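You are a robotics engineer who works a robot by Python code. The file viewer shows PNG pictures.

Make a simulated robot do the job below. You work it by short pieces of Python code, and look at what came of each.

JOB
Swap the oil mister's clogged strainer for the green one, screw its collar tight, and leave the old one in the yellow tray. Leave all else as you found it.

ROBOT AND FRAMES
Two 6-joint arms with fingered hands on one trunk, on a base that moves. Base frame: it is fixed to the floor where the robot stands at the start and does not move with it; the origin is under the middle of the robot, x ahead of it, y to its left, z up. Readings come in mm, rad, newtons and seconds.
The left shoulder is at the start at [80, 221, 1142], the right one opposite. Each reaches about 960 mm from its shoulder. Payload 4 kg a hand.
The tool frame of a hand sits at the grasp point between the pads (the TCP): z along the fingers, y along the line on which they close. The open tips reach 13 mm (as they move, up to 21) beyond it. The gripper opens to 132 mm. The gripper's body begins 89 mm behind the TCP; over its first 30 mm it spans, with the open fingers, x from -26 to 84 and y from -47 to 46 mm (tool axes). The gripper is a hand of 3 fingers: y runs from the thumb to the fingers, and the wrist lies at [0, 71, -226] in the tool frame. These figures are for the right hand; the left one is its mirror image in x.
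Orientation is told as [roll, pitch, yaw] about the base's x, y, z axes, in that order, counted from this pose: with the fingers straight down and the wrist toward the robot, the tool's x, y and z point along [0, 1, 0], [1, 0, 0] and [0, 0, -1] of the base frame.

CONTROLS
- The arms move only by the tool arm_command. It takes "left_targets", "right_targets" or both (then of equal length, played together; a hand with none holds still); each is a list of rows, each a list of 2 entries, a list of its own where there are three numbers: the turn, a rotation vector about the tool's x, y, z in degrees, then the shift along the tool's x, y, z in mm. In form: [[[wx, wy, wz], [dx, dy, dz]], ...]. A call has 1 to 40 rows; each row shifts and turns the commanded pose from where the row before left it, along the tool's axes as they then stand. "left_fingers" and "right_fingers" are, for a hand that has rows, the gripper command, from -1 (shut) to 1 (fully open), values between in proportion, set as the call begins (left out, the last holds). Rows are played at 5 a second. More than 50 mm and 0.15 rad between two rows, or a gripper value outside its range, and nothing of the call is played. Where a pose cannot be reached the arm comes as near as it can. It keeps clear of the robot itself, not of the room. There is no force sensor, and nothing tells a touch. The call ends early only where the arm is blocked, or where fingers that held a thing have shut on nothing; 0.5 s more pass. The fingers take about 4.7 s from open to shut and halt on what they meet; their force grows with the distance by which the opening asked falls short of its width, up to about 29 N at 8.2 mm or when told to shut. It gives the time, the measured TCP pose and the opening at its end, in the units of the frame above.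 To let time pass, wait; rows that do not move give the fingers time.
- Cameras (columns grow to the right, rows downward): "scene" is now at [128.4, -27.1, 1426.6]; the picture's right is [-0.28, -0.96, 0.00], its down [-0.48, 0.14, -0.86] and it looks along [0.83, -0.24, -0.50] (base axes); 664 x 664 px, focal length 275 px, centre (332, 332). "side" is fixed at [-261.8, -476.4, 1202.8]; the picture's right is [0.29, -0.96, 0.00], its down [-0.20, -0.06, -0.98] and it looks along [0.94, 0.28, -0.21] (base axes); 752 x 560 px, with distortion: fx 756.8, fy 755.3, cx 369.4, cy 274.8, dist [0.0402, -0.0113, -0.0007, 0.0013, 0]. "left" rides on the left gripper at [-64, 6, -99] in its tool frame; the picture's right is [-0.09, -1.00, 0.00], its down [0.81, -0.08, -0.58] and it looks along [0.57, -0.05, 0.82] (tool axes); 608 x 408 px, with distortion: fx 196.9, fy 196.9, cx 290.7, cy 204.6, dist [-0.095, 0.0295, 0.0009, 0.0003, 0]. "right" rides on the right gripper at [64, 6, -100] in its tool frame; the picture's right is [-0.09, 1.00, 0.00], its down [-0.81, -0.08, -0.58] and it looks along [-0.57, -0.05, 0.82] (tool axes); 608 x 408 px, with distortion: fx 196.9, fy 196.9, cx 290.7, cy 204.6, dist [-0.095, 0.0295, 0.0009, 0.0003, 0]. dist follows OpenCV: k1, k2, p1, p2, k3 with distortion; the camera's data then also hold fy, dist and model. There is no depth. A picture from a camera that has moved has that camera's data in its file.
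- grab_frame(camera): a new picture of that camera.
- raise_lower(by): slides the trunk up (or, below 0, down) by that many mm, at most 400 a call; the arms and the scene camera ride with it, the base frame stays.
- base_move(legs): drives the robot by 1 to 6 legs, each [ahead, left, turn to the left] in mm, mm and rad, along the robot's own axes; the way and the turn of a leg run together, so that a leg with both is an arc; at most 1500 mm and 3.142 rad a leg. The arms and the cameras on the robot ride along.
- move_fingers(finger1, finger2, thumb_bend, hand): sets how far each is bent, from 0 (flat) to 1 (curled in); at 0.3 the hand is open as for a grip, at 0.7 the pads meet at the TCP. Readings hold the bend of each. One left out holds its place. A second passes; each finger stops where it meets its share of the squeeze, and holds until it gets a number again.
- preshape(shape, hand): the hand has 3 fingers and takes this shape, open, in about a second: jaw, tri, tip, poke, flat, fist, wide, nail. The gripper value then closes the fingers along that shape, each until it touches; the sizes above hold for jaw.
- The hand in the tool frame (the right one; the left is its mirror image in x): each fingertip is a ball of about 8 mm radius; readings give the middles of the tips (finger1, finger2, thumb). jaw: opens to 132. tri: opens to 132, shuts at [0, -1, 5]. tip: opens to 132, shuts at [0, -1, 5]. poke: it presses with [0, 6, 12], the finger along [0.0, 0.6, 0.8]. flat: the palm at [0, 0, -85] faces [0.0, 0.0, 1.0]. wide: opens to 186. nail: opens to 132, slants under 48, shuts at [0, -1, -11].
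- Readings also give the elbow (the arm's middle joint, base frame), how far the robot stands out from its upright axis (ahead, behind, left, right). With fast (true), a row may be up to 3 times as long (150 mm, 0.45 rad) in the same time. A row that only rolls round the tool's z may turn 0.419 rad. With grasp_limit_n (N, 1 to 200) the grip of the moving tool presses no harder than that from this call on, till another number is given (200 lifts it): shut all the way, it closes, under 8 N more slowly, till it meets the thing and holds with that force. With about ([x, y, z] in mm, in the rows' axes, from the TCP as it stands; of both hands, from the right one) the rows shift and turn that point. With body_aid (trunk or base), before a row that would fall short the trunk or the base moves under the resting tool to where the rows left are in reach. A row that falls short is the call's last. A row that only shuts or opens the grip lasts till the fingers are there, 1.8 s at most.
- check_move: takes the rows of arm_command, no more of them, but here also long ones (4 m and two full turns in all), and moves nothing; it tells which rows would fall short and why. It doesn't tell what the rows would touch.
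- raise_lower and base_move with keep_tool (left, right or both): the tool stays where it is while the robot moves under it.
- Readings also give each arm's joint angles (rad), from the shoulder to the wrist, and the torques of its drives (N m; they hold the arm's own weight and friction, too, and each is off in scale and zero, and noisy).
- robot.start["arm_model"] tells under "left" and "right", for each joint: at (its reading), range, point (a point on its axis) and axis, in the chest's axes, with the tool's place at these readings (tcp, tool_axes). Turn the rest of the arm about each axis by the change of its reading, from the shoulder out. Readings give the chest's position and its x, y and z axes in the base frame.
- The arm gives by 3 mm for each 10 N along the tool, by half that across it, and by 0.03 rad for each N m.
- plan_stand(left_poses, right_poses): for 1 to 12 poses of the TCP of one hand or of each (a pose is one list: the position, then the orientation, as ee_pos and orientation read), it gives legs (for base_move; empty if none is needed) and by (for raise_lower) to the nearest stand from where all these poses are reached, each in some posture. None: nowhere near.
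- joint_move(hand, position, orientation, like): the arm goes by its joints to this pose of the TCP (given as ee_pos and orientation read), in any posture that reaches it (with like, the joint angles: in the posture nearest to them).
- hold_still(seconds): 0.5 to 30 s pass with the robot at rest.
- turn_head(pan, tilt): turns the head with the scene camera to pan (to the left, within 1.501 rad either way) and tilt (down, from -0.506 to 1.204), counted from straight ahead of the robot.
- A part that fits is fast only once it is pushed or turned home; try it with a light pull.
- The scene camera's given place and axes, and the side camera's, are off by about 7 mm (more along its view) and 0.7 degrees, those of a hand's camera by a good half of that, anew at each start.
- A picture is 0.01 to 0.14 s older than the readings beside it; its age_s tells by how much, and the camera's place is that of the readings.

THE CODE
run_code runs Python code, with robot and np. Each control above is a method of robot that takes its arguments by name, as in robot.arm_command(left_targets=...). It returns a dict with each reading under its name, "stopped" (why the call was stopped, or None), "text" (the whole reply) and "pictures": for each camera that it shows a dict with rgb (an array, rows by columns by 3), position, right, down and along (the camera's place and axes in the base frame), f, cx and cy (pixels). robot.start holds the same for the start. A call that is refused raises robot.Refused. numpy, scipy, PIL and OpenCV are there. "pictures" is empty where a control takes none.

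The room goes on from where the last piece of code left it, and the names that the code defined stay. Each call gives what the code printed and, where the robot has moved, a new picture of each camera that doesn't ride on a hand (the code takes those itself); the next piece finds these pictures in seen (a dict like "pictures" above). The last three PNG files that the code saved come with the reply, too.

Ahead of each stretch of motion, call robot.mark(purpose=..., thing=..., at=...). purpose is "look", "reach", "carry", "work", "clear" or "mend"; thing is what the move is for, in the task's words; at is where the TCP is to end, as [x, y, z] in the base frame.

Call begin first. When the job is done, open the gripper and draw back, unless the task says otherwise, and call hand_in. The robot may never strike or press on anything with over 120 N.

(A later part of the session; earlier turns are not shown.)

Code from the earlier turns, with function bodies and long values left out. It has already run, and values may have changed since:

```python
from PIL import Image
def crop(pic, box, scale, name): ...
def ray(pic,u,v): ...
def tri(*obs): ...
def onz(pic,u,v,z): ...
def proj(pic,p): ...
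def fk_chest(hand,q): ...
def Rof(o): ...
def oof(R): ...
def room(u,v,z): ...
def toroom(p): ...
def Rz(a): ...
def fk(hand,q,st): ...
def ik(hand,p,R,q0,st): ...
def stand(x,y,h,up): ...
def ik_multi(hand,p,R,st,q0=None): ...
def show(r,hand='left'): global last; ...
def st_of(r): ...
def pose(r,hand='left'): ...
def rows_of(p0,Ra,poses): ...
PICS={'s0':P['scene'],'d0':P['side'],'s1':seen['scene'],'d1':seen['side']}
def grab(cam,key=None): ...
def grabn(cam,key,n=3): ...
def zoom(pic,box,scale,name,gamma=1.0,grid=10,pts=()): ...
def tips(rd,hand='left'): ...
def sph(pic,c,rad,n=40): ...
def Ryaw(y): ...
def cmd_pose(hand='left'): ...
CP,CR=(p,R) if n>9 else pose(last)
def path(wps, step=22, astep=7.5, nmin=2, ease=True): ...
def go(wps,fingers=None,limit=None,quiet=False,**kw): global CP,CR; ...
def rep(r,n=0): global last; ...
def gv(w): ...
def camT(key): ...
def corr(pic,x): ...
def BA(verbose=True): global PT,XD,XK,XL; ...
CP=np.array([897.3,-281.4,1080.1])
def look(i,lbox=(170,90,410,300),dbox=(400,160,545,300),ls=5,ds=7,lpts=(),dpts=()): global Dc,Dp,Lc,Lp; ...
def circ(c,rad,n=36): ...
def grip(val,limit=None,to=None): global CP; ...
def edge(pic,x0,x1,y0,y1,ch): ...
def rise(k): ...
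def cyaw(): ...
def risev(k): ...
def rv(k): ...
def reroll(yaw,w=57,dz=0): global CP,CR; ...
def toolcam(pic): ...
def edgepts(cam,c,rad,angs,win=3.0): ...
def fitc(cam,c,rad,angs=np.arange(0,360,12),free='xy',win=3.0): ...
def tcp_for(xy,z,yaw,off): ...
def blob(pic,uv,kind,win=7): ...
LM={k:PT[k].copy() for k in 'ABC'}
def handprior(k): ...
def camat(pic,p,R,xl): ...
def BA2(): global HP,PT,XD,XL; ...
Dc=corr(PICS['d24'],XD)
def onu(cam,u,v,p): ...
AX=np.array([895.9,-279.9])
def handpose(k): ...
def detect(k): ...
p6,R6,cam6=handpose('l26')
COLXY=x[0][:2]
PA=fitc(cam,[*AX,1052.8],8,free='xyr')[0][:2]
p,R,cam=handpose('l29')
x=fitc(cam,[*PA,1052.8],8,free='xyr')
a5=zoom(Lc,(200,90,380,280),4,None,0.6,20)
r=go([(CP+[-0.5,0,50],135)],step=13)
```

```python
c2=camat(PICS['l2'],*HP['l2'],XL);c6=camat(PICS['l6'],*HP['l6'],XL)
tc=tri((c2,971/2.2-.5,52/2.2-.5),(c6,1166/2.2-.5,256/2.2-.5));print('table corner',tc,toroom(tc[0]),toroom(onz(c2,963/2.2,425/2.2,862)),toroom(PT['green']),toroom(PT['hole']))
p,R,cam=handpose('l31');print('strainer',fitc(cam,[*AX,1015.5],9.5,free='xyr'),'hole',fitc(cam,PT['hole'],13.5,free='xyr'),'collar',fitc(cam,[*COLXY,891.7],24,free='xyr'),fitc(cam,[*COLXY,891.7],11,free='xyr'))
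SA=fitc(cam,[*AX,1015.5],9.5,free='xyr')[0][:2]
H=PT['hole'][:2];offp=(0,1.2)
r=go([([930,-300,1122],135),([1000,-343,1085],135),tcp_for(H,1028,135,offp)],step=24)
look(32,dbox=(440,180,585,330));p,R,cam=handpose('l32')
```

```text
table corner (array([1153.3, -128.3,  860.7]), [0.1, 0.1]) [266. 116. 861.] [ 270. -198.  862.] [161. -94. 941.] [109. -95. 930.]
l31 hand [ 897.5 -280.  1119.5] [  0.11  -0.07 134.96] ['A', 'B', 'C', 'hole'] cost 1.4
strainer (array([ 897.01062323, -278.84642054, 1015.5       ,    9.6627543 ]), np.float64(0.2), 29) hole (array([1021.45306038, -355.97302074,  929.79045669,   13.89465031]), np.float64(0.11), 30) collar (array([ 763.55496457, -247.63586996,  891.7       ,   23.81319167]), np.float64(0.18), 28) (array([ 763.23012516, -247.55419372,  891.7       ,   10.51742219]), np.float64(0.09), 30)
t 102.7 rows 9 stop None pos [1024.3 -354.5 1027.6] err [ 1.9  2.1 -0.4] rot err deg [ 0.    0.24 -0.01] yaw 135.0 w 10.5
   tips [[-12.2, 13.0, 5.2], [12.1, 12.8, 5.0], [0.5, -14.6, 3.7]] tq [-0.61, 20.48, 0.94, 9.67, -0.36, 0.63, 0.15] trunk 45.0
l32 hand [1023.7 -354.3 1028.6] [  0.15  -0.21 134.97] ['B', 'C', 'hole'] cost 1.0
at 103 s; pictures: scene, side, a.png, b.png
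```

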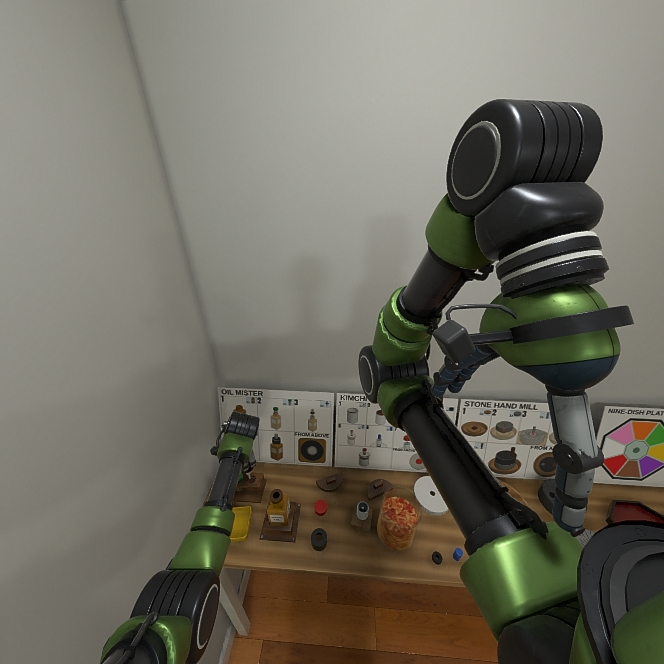

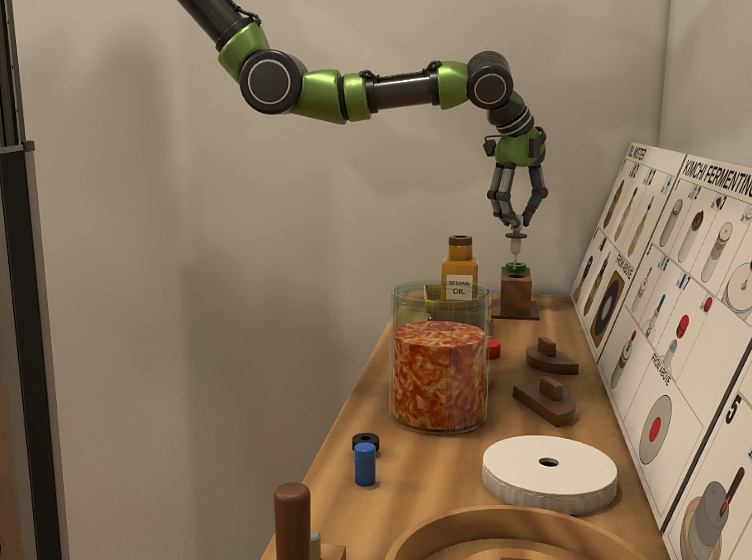

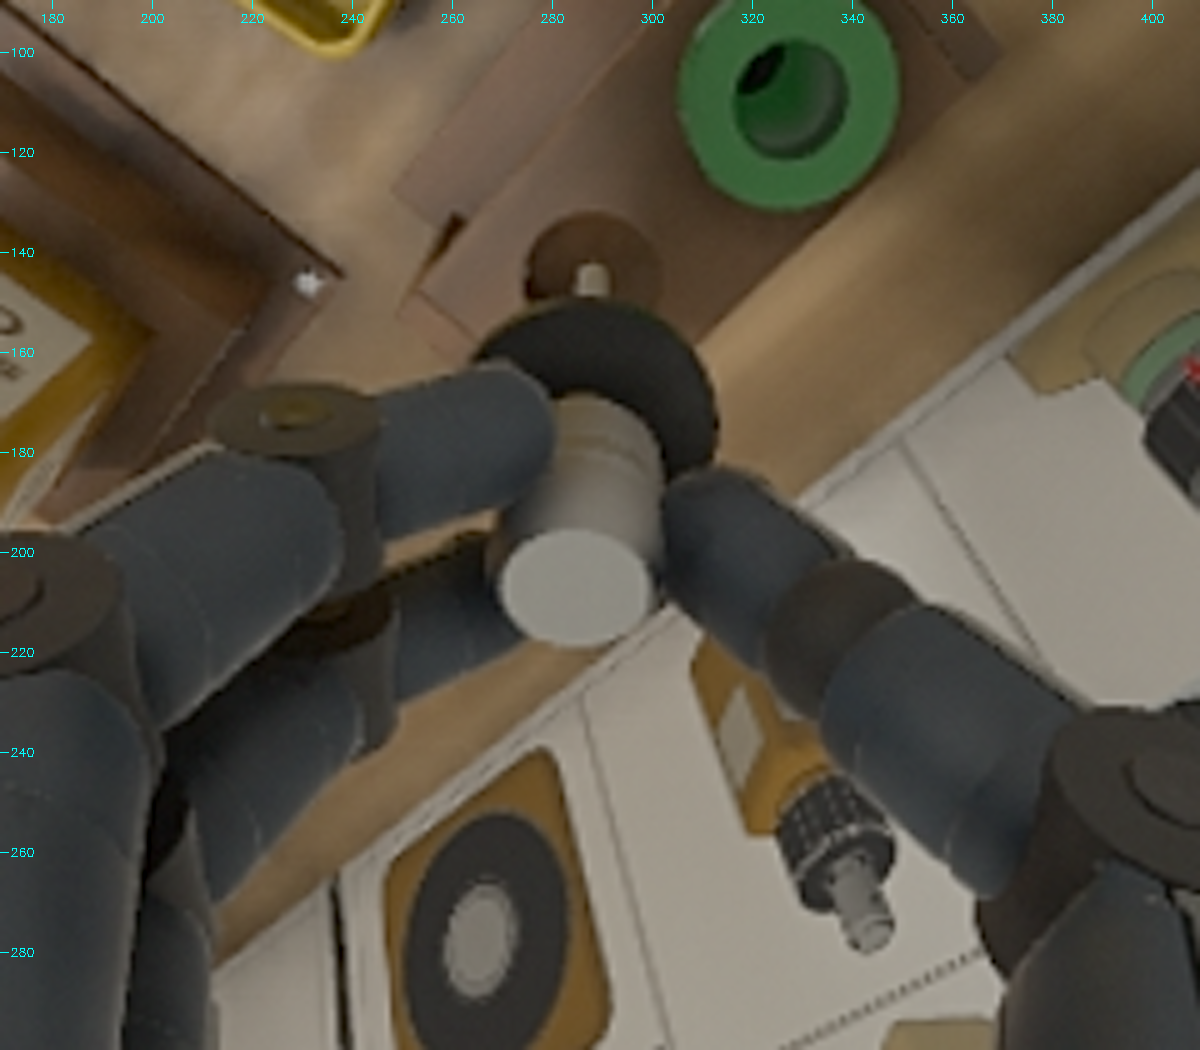

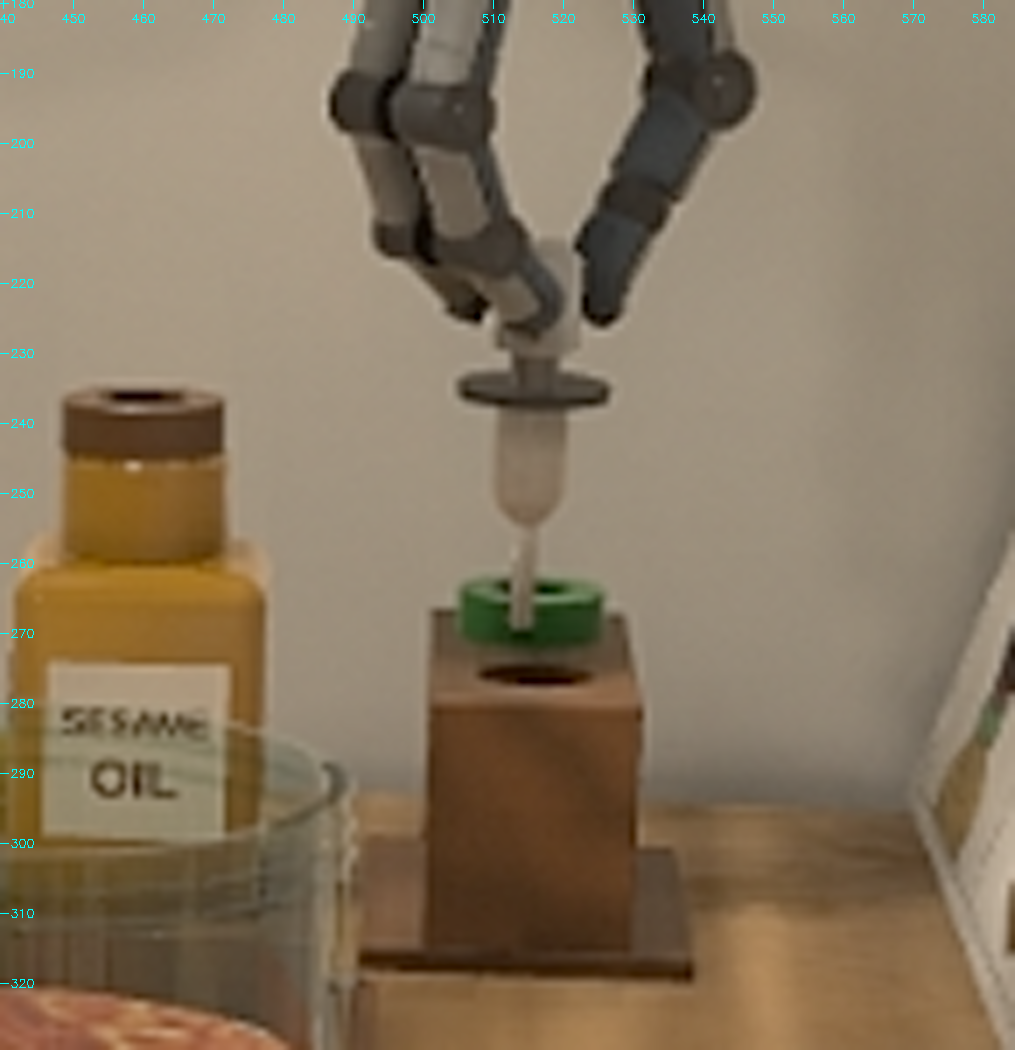

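```python
g1=fitc(cam,PT['green'],18,free='xyr');g2=fitc(cam,PT['green'],9.5,free='xyr');print(g1,g2);GXY=g1[0][:2]
robot.mark(purpose='carry',thing="oil mister's pump",at=[1022,-357,958])
r=go([([CP[0]-1,CP[1]-1.2,1005],135),([CP[0]-1,CP[1]-1.2,958],135)],step=12)
look(33,dbox=(440,200,585,330));p,R,cam=handpose('l33')
```

```text
(array([1071.08190945, -349.55905903,  941.07097579,   18.56375828]), np.float64(0.18), 30) (array([1071.08222803, -349.65045388,  941.07097579,    9.90192675]), np.float64(0.1), 30)
t 104.6 rows 7 stop None pos [1022.5 -358.2  959.4] err [ 1.1 -0.4  1.4] rot err deg [-0.08  0.16 -0.01] yaw 135.0 w 11.4
   tips [[-11.7, 12.7, 3.9], [11.6, 12.8, 5.2], [0.5, -14.6, 3.7]] tq [-0.59, 20.27, 0.18, 7.66, -0.19, 0.44, 0.16] trunk 45.0
l33 hand [1022.6 -357.5  958.8] [  0.21  -0.07 134.99] ['B', 'C'] cost 0.8
at 105 s; pictures: scene, side, a.png, b.png
```

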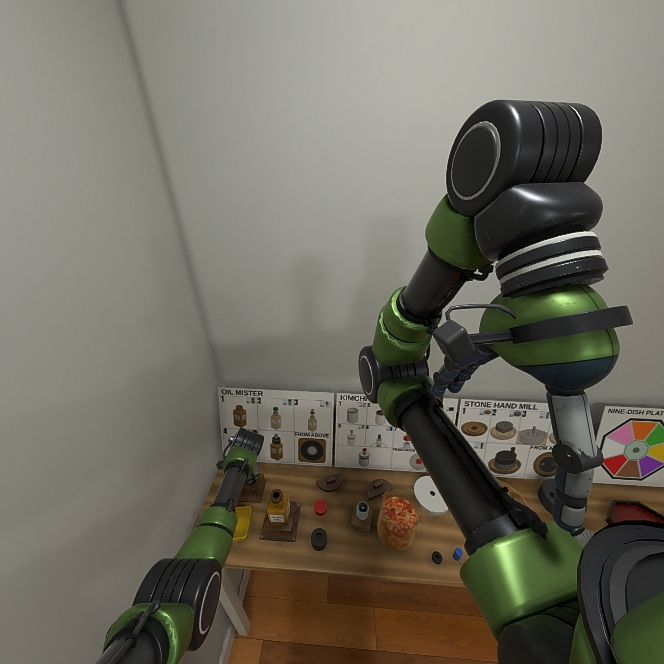

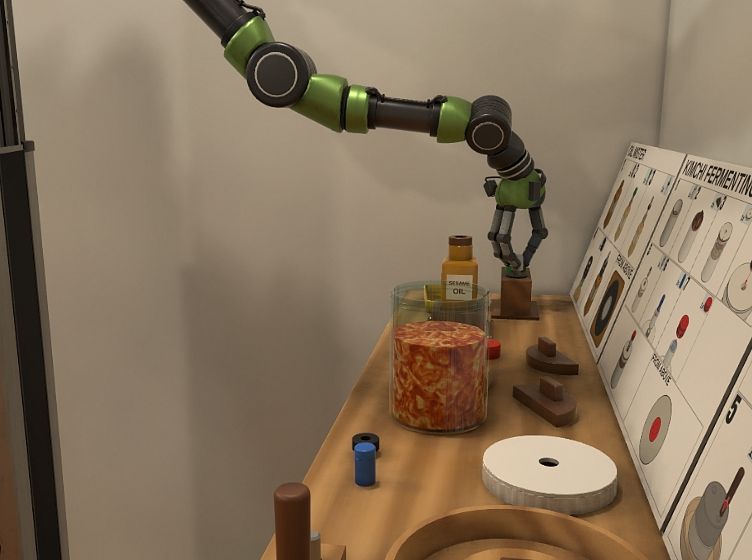

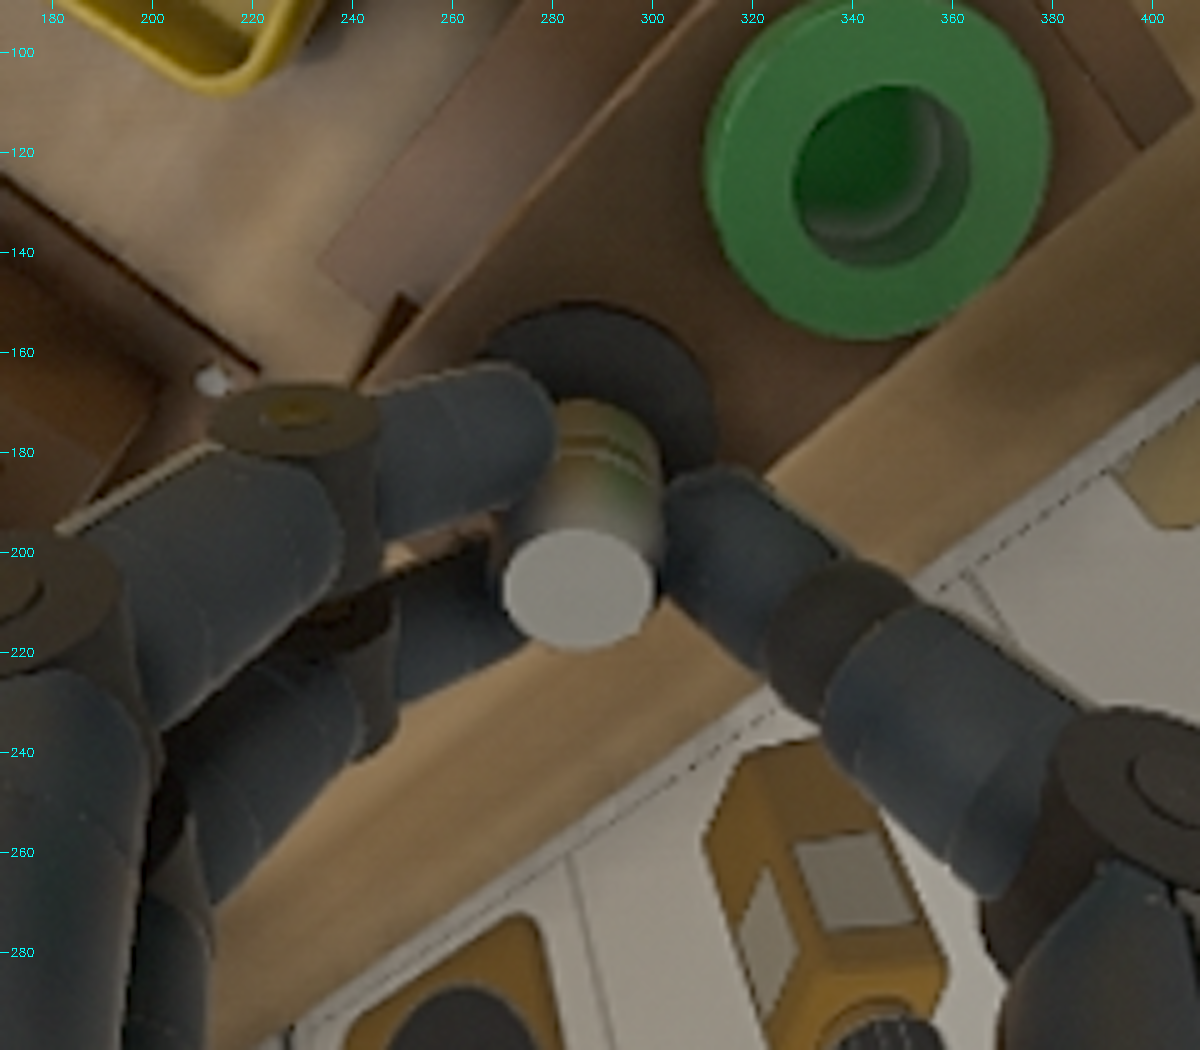

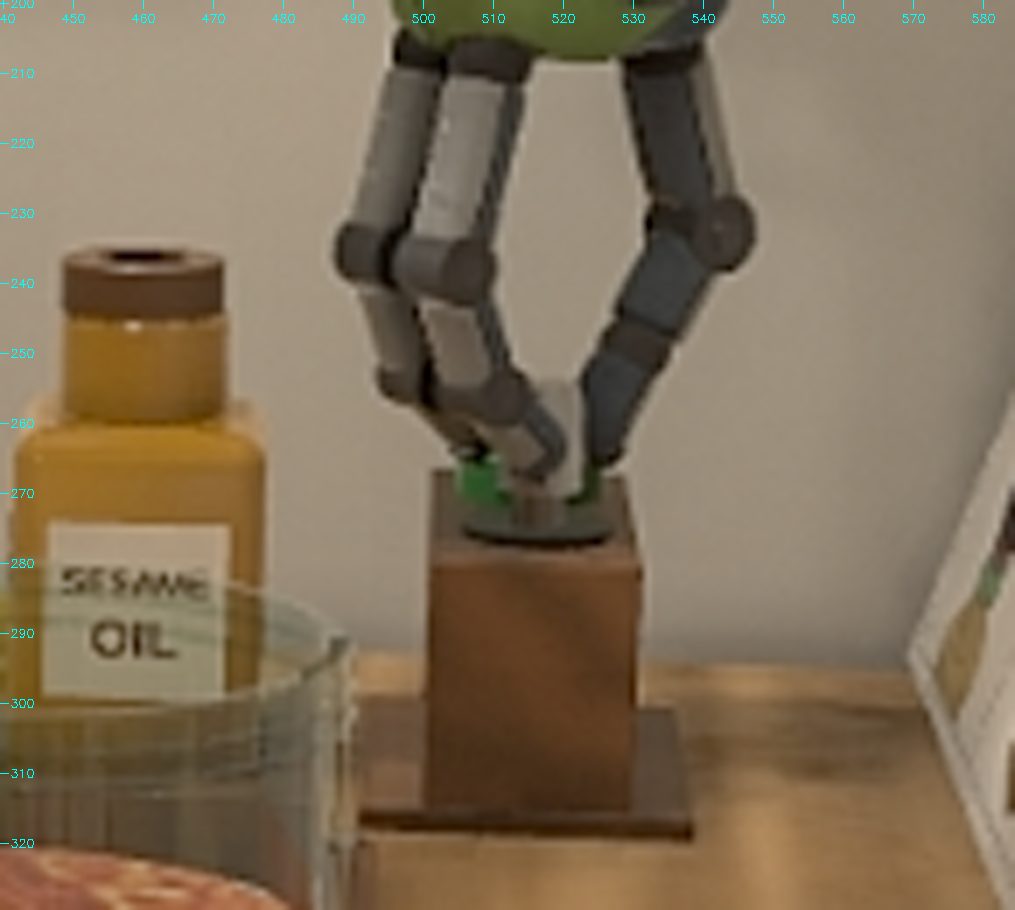

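```python
robot.mark(purpose='clear',thing="oil mister's pump",at=[1022,-357,958])
r=grip(gv(52));grabn('left','l34',2);p,R,cam=handpose('l34')
x=fitc(cam,[*H,967.3],8.1,free='xyr');print('pump in rack',x);PRK=x[0][:3]
g1=fitc(cam,[*GXY,941.3],18.5,free='xyr');g2=fitc(cam,[*GXY,941.3],9.8,free='xyr');print('green',g1,g2)
robot.mark(purpose='reach',thing="clogged strainer",at=[897,-279,1016])
r=go([([1021,-357,990],135),([990,-338,1036],135),([920,-293,1052],135),tcp_for(SA+[0,-0.8],1036,135,(0,0.5)),tcp_for(SA+[0,-0.8],1015.3,135,(0,0.5))],step=20)
look(35);p,R,cam=handpose('l35');x=fitc(cam,[*SA,1015.5],9.7,free='xyr');print(x,'in tool',R.T@(x[0][:3]-p))
```

```text
t 106.0 rows 1 stop None pos [1021.8 -357.8  956.3] err [ 0.4 -0.  -1.7] rot err deg [ 0.    0.24 -0.01] yaw 135.0 w 50.3
   tips [[-11.6, 32.4, 5.8], [12.0, 34.0, 5.8], [-0.3, -35.1, 3.0]] tq [-0.41, 21.43, 0.7, 9.28, -0.23, 0.53, 0.16] trunk 45.0
l34 hand [1022.3 -357.3  957.1] [  0.13  -0.2  134.88] ['B'] cost 0.6
pump in rack (array([1021.02423158, -357.14352749,  967.3       ,    8.18542336]), np.float64(0.13), 28)
green (array([1070.83289241, -349.74938365,  941.3       ,   18.66336421]), np.float64(0.14), 30) (array([1070.87181161, -350.0274178 ,  941.3       ,   10.02396627]), np.float64(0.14), 30)
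t 109.2 rows 13 stop None pos [ 898.  -277.7 1014.4] err [ 0.6  2.3 -0.9] rot err deg [ 0.08  0.16 -0.01] yaw 135.0 w 50.9
   tips [[-11.6, 34.1, 6.3], [12.0, 34.0, 5.8], [-0.3, -35.1, 3.0]] tq [-0.96, 17.32, -0.09, 9.1, -0.42, 0.55, 0.22] trunk 45.0
l35 hand [ 897.9 -278.3 1014.7] [  0.12  -0.16 134.97] ['A', 'B', 'C'] cost 1.1
(array([ 897.18888973, -278.8780849 , 1015.5       ,    9.7643017 ]), np.float64(0.11), 30) in tool [ 0.89865763  0.0812931  -0.82321337]
at 109 s; pictures: scene, side, a.png, b.png
```

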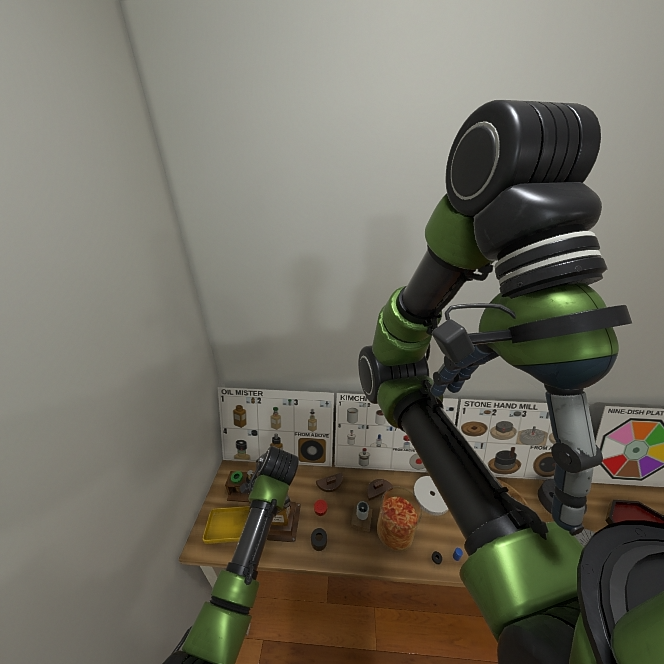

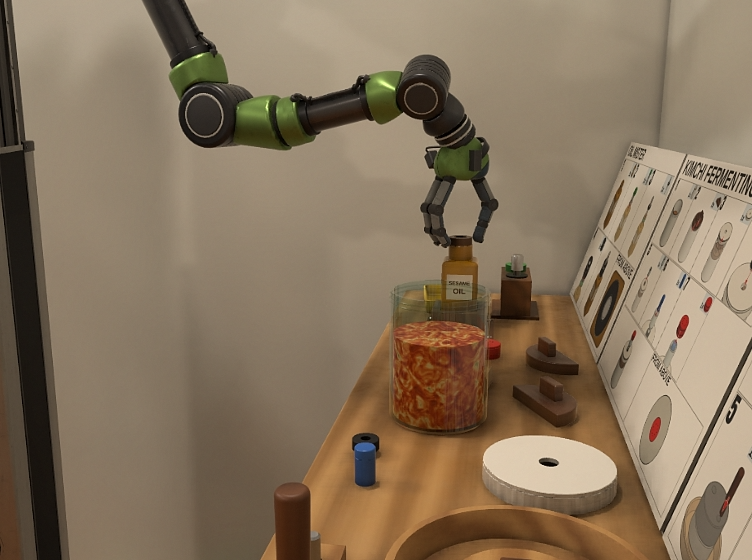

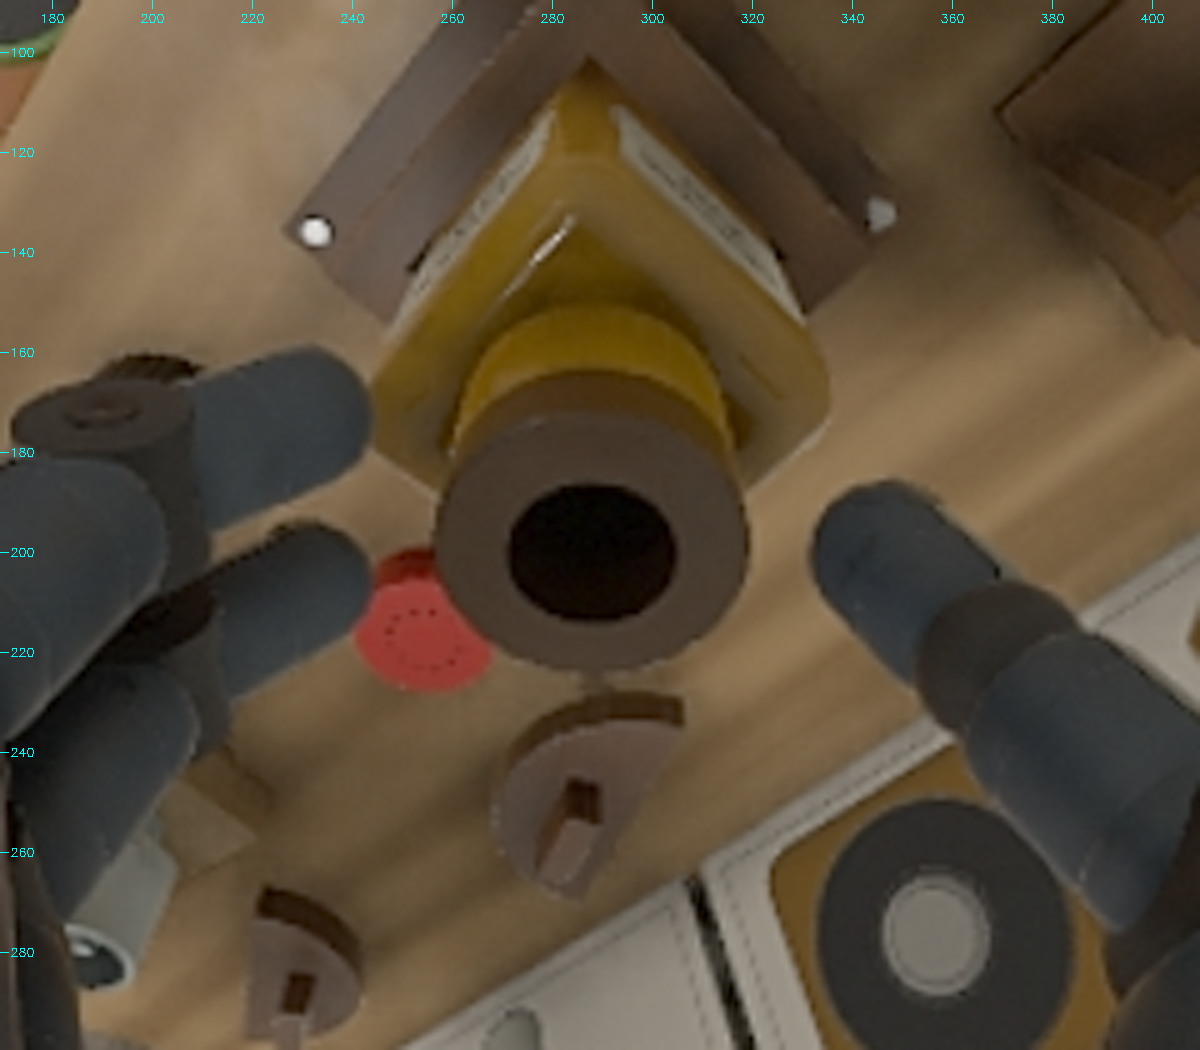

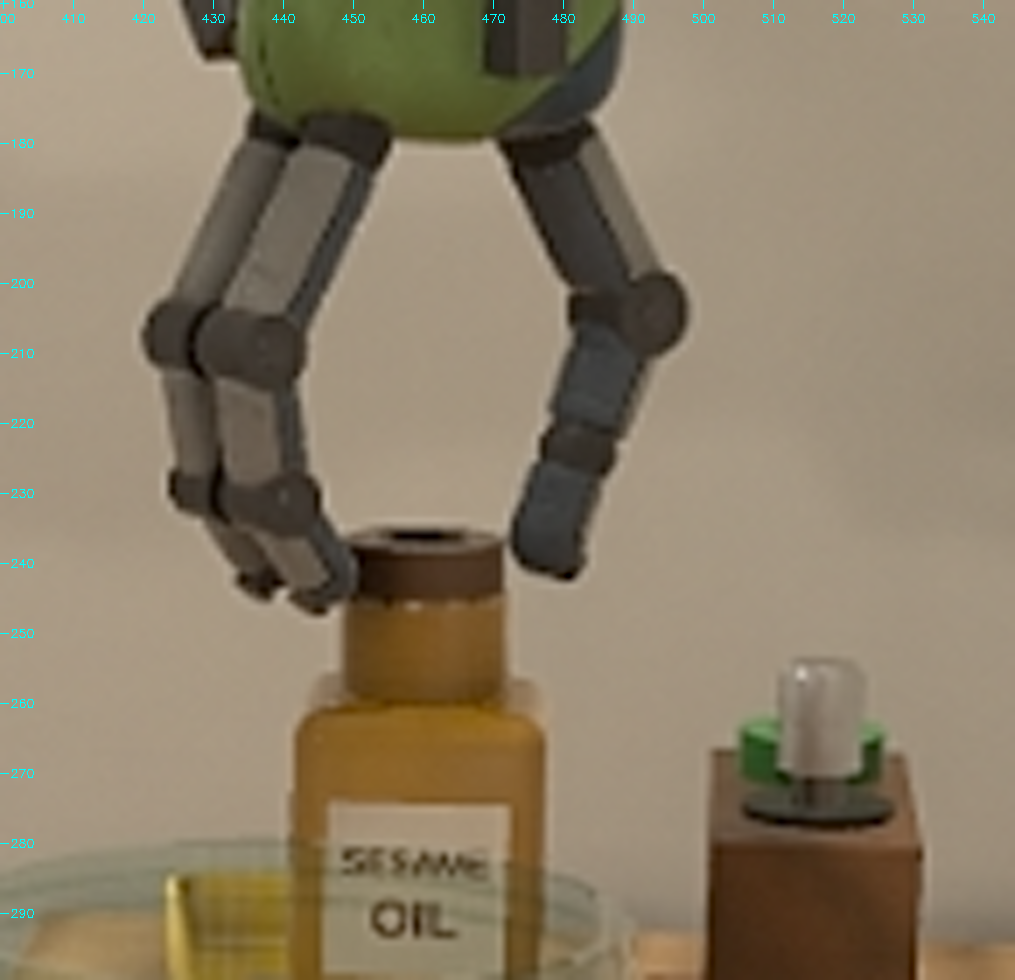

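```python
def grip2(val,limit=None,to=None,n=7):
    global CP
    a={} if limit is None else {'grasp_limit_n':limit}
    rows=rows_of(CP,CR,[(np.array(to,float),CR)]);CP=np.array(to,float)
    r=robot.arm_command(left_targets=rows+[[[0,0,0],[0,0,0]]]*n,left_fingers=float(val),**a);rep(r,n+1);return r
r=grip2(-1,limit=9,to=CP+CR@np.array([0.9,0,0]),n=4)
look(36);a5=zoom(Lc,(200,90,380,280),4,None,0.6,20);zoom(Dc,(420,200,500,280),10,'c.png',0.7)
p,R,cam=handpose('l36');x=fitc(cam,[*SA,1015.5],9.7,free='xyr');print(x,'in tool',R.T@(x[0][:3]-p))
if 24<r['left_width']<38:
    robot.mark(purpose='carry',thing="clogged strainer",at=[1050,-240,935])
    r=go([(CP+[0,0,24],135)],step=8)
    look(37)
    Image.fromarray(np.hstack([a5,zoom(Lc,(200,90,380,280),4,None,0.6,20)])).save('a.png')
```

```text
t 111.4 rows 5 stop None pos [ 898.1 -280.3 1013.7] err [ 1.4  0.3 -1.6] rot err deg [ 0.08  0.16 -0.01] yaw 135.0 w 30.0
   tips [[-12.3, 22.7, 5.2], [11.9, 22.4, 5.0], [-0.9, -23.0, 3.8]] tq [-0.77, 16.1, 0.47, 9.09, -0.5, 0.49, 0.14] trunk 45.0
l36 hand [ 897.5 -280.  1014.9] [  0.11  -0.23 135.01] ['A', 'B', 'C'] cost 0.2
(array([ 896.58224603, -278.97001095, 1015.5       ,    9.86559217]), np.float64(0.09), 30) in tool [-0.06455438  1.42169977 -0.64228188]
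t 112.7 rows 4 stop None pos [ 898.3 -278.2 1039.1] err [ 1.6  2.4 -0.2] rot err deg [-0.08  0.16 -0.01] yaw 135.0 w 30.1
   tips [[-12.3, 22.7, 5.2], [11.9, 22.4, 5.0], [-0.9, -23.0, 3.8]] tq [-0.23, 17.36, 1.05, 9.95, -0.37, 0.33, 0.04] trunk 45.0
at 113 s; pictures: scene, side, c.png, b.png, a.png
```

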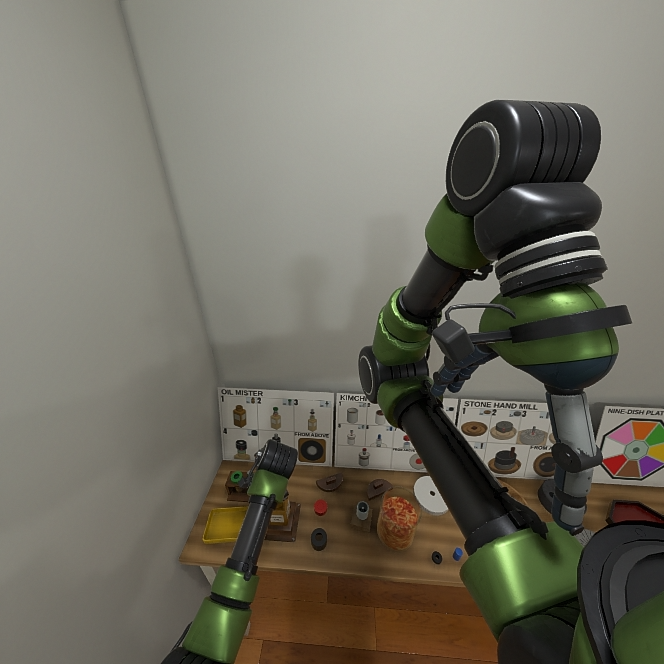

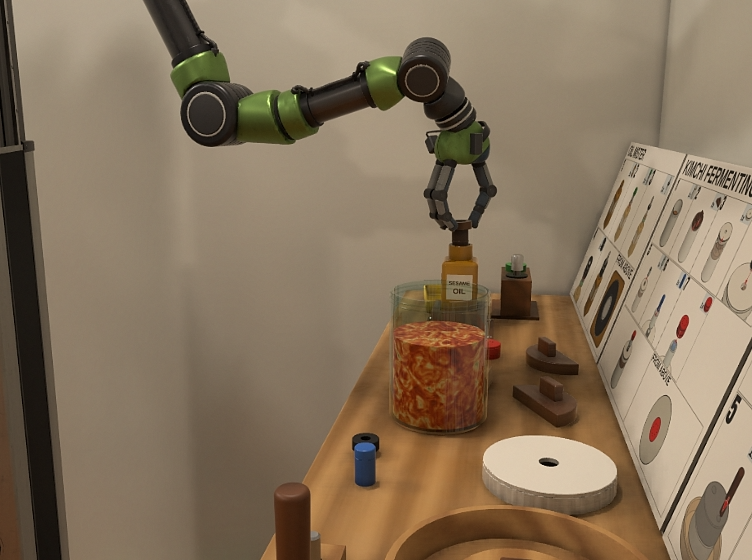

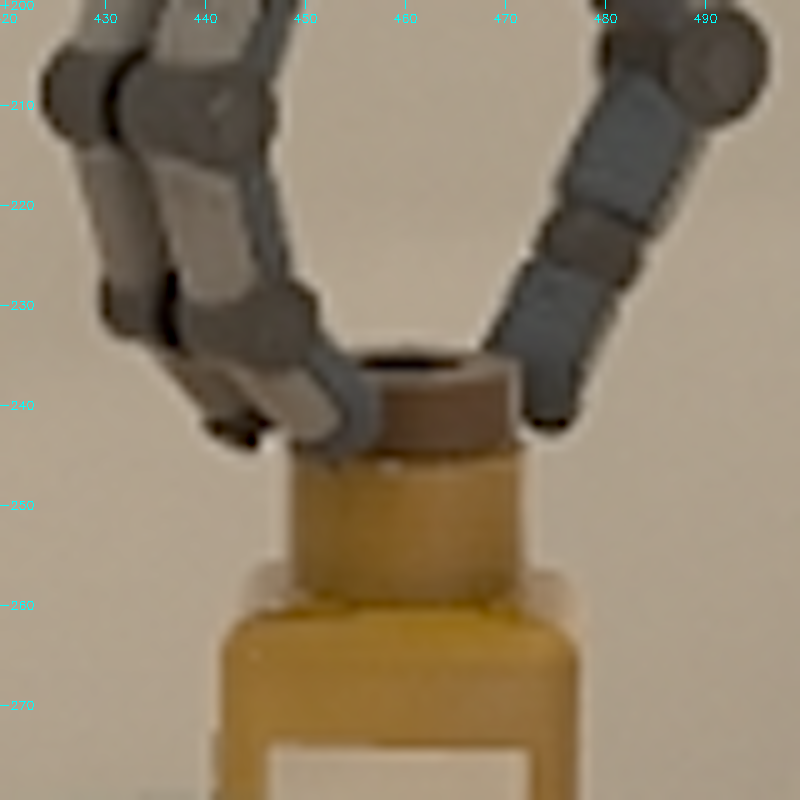

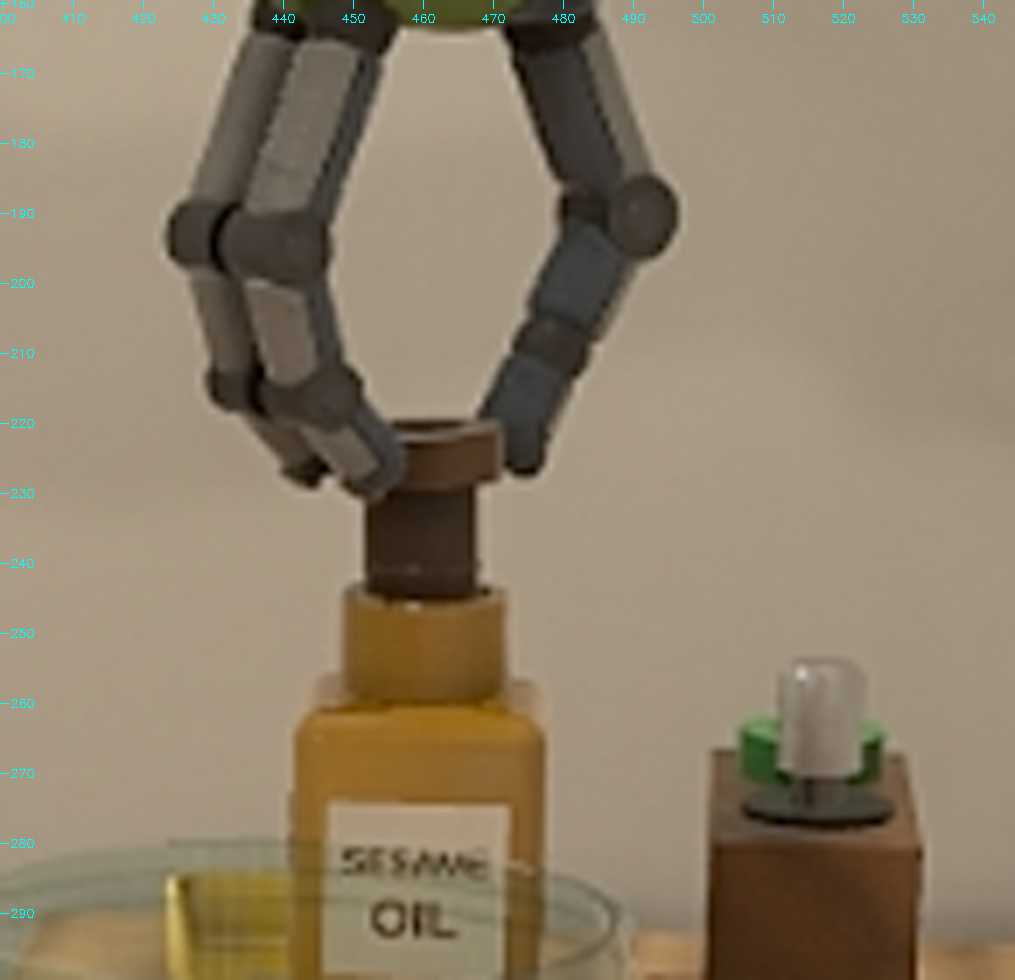

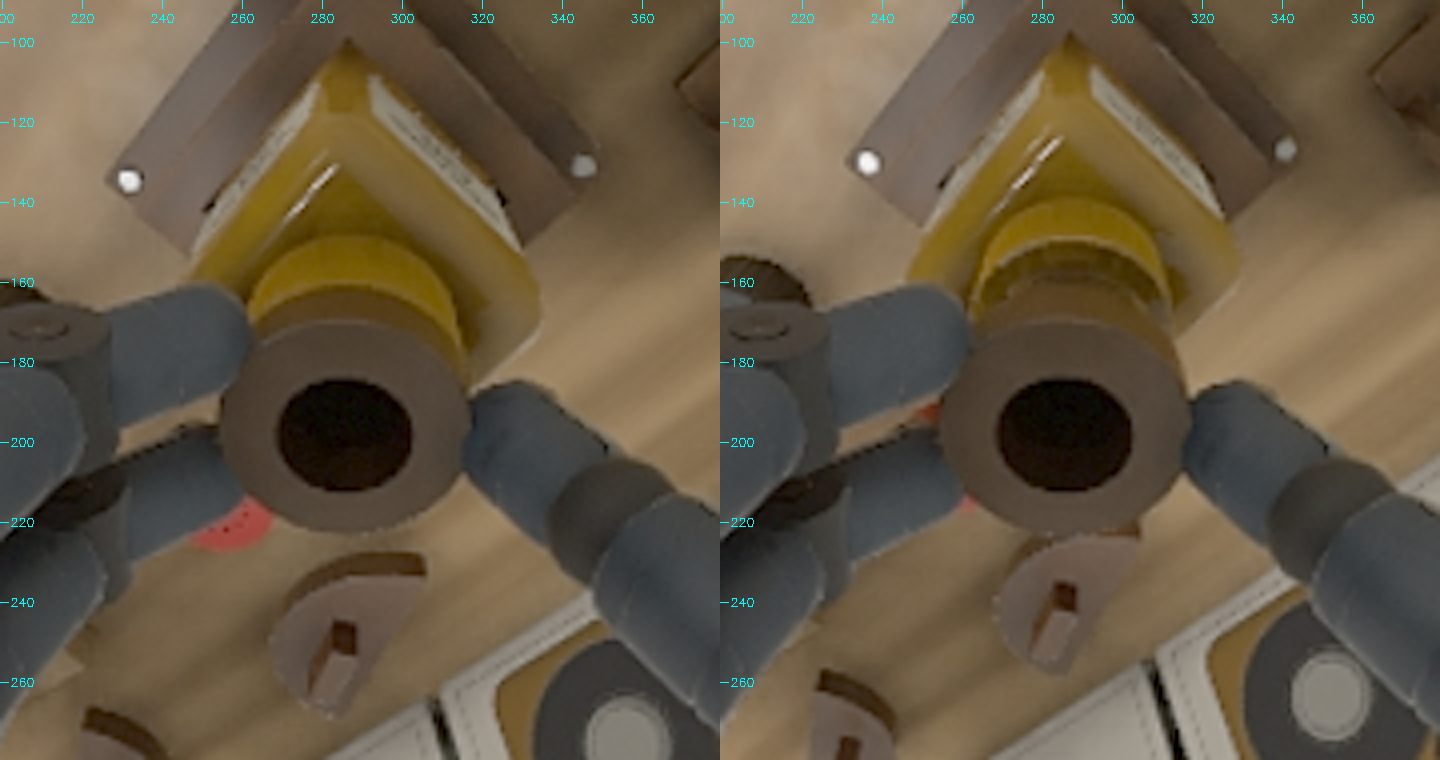

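```python
r=go([(CP+[-0.3,-0.3,46],135)],step=13)
look(38,dbox=(400,160,545,300));p,R,cam=handpose('l38')
for z in (880,885):
    cs=np.array([onz(c2,u,v,z) for u,v in [(334,109),(412,70),(423,124),(352,158)]]);print(z,cs,cs.mean(0),toroom(cs.mean(0)))
    cs=np.array([onz(c6,u/2.2,v/2.2,z) for u,v in [(838,238),(1070,305),(968,440),(778,405)]]);print(z,cs,cs.mean(0))
zoom(Lc,(0,0,608,408),2.2,'c.png',0.7,50);
```

```text
t 114.2 rows 5 stop None pos [ 895. -280. 1086.] err [-1.4  0.9  0.7] rot err deg [-0.08  0.16 -0.13] yaw 134.9 w 30.1
   tips [[-12.3, 22.7, 5.2], [11.9, 22.4, 5.0], [-0.9, -23.0, 3.8]] tq [-0.42, 17.18, 0.19, 9.0, -0.3, 0.58, 0.13] trunk 45.0
l38 hand [ 895.6 -279.6 1086.5] [  0.1   -0.13 134.95] ['A', 'B', 'C'] cost 0.7
880 [[ 980.6 -202.6  880. ]
 [1106.3 -175.2  880. ]
 [1130.6 -263.7  880. ]
 [1000.8 -296.3  880. ]] [1054.575 -234.45   880.   ] [156.  22. 880.]
880 [[ 972.  -209.2  880. ]
 [1112.2 -173.5  880. ]
 [1134.8 -263.7  880. ]
 [1001.6 -300.5  880. ]] [1055.15  -236.725  880.   ]
885 [[ 979.8 -201.6  885. ]
 [1103.7 -174.6  885. ]
 [1127.6 -261.8  885. ]
 [ 999.7 -294.   885. ]] [1052.7 -233.   885. ] [154.  24. 885.]
885 [[ 969.8 -209.5  885. ]
 [1106.8 -174.5  885. ]
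 [1129.  -262.8  885. ]
 [ 998.7 -298.8  885. ]] [1051.075 -236.4    885.   ]
at 114 s; pictures: scene, side, a.png, b.png, c.png
```

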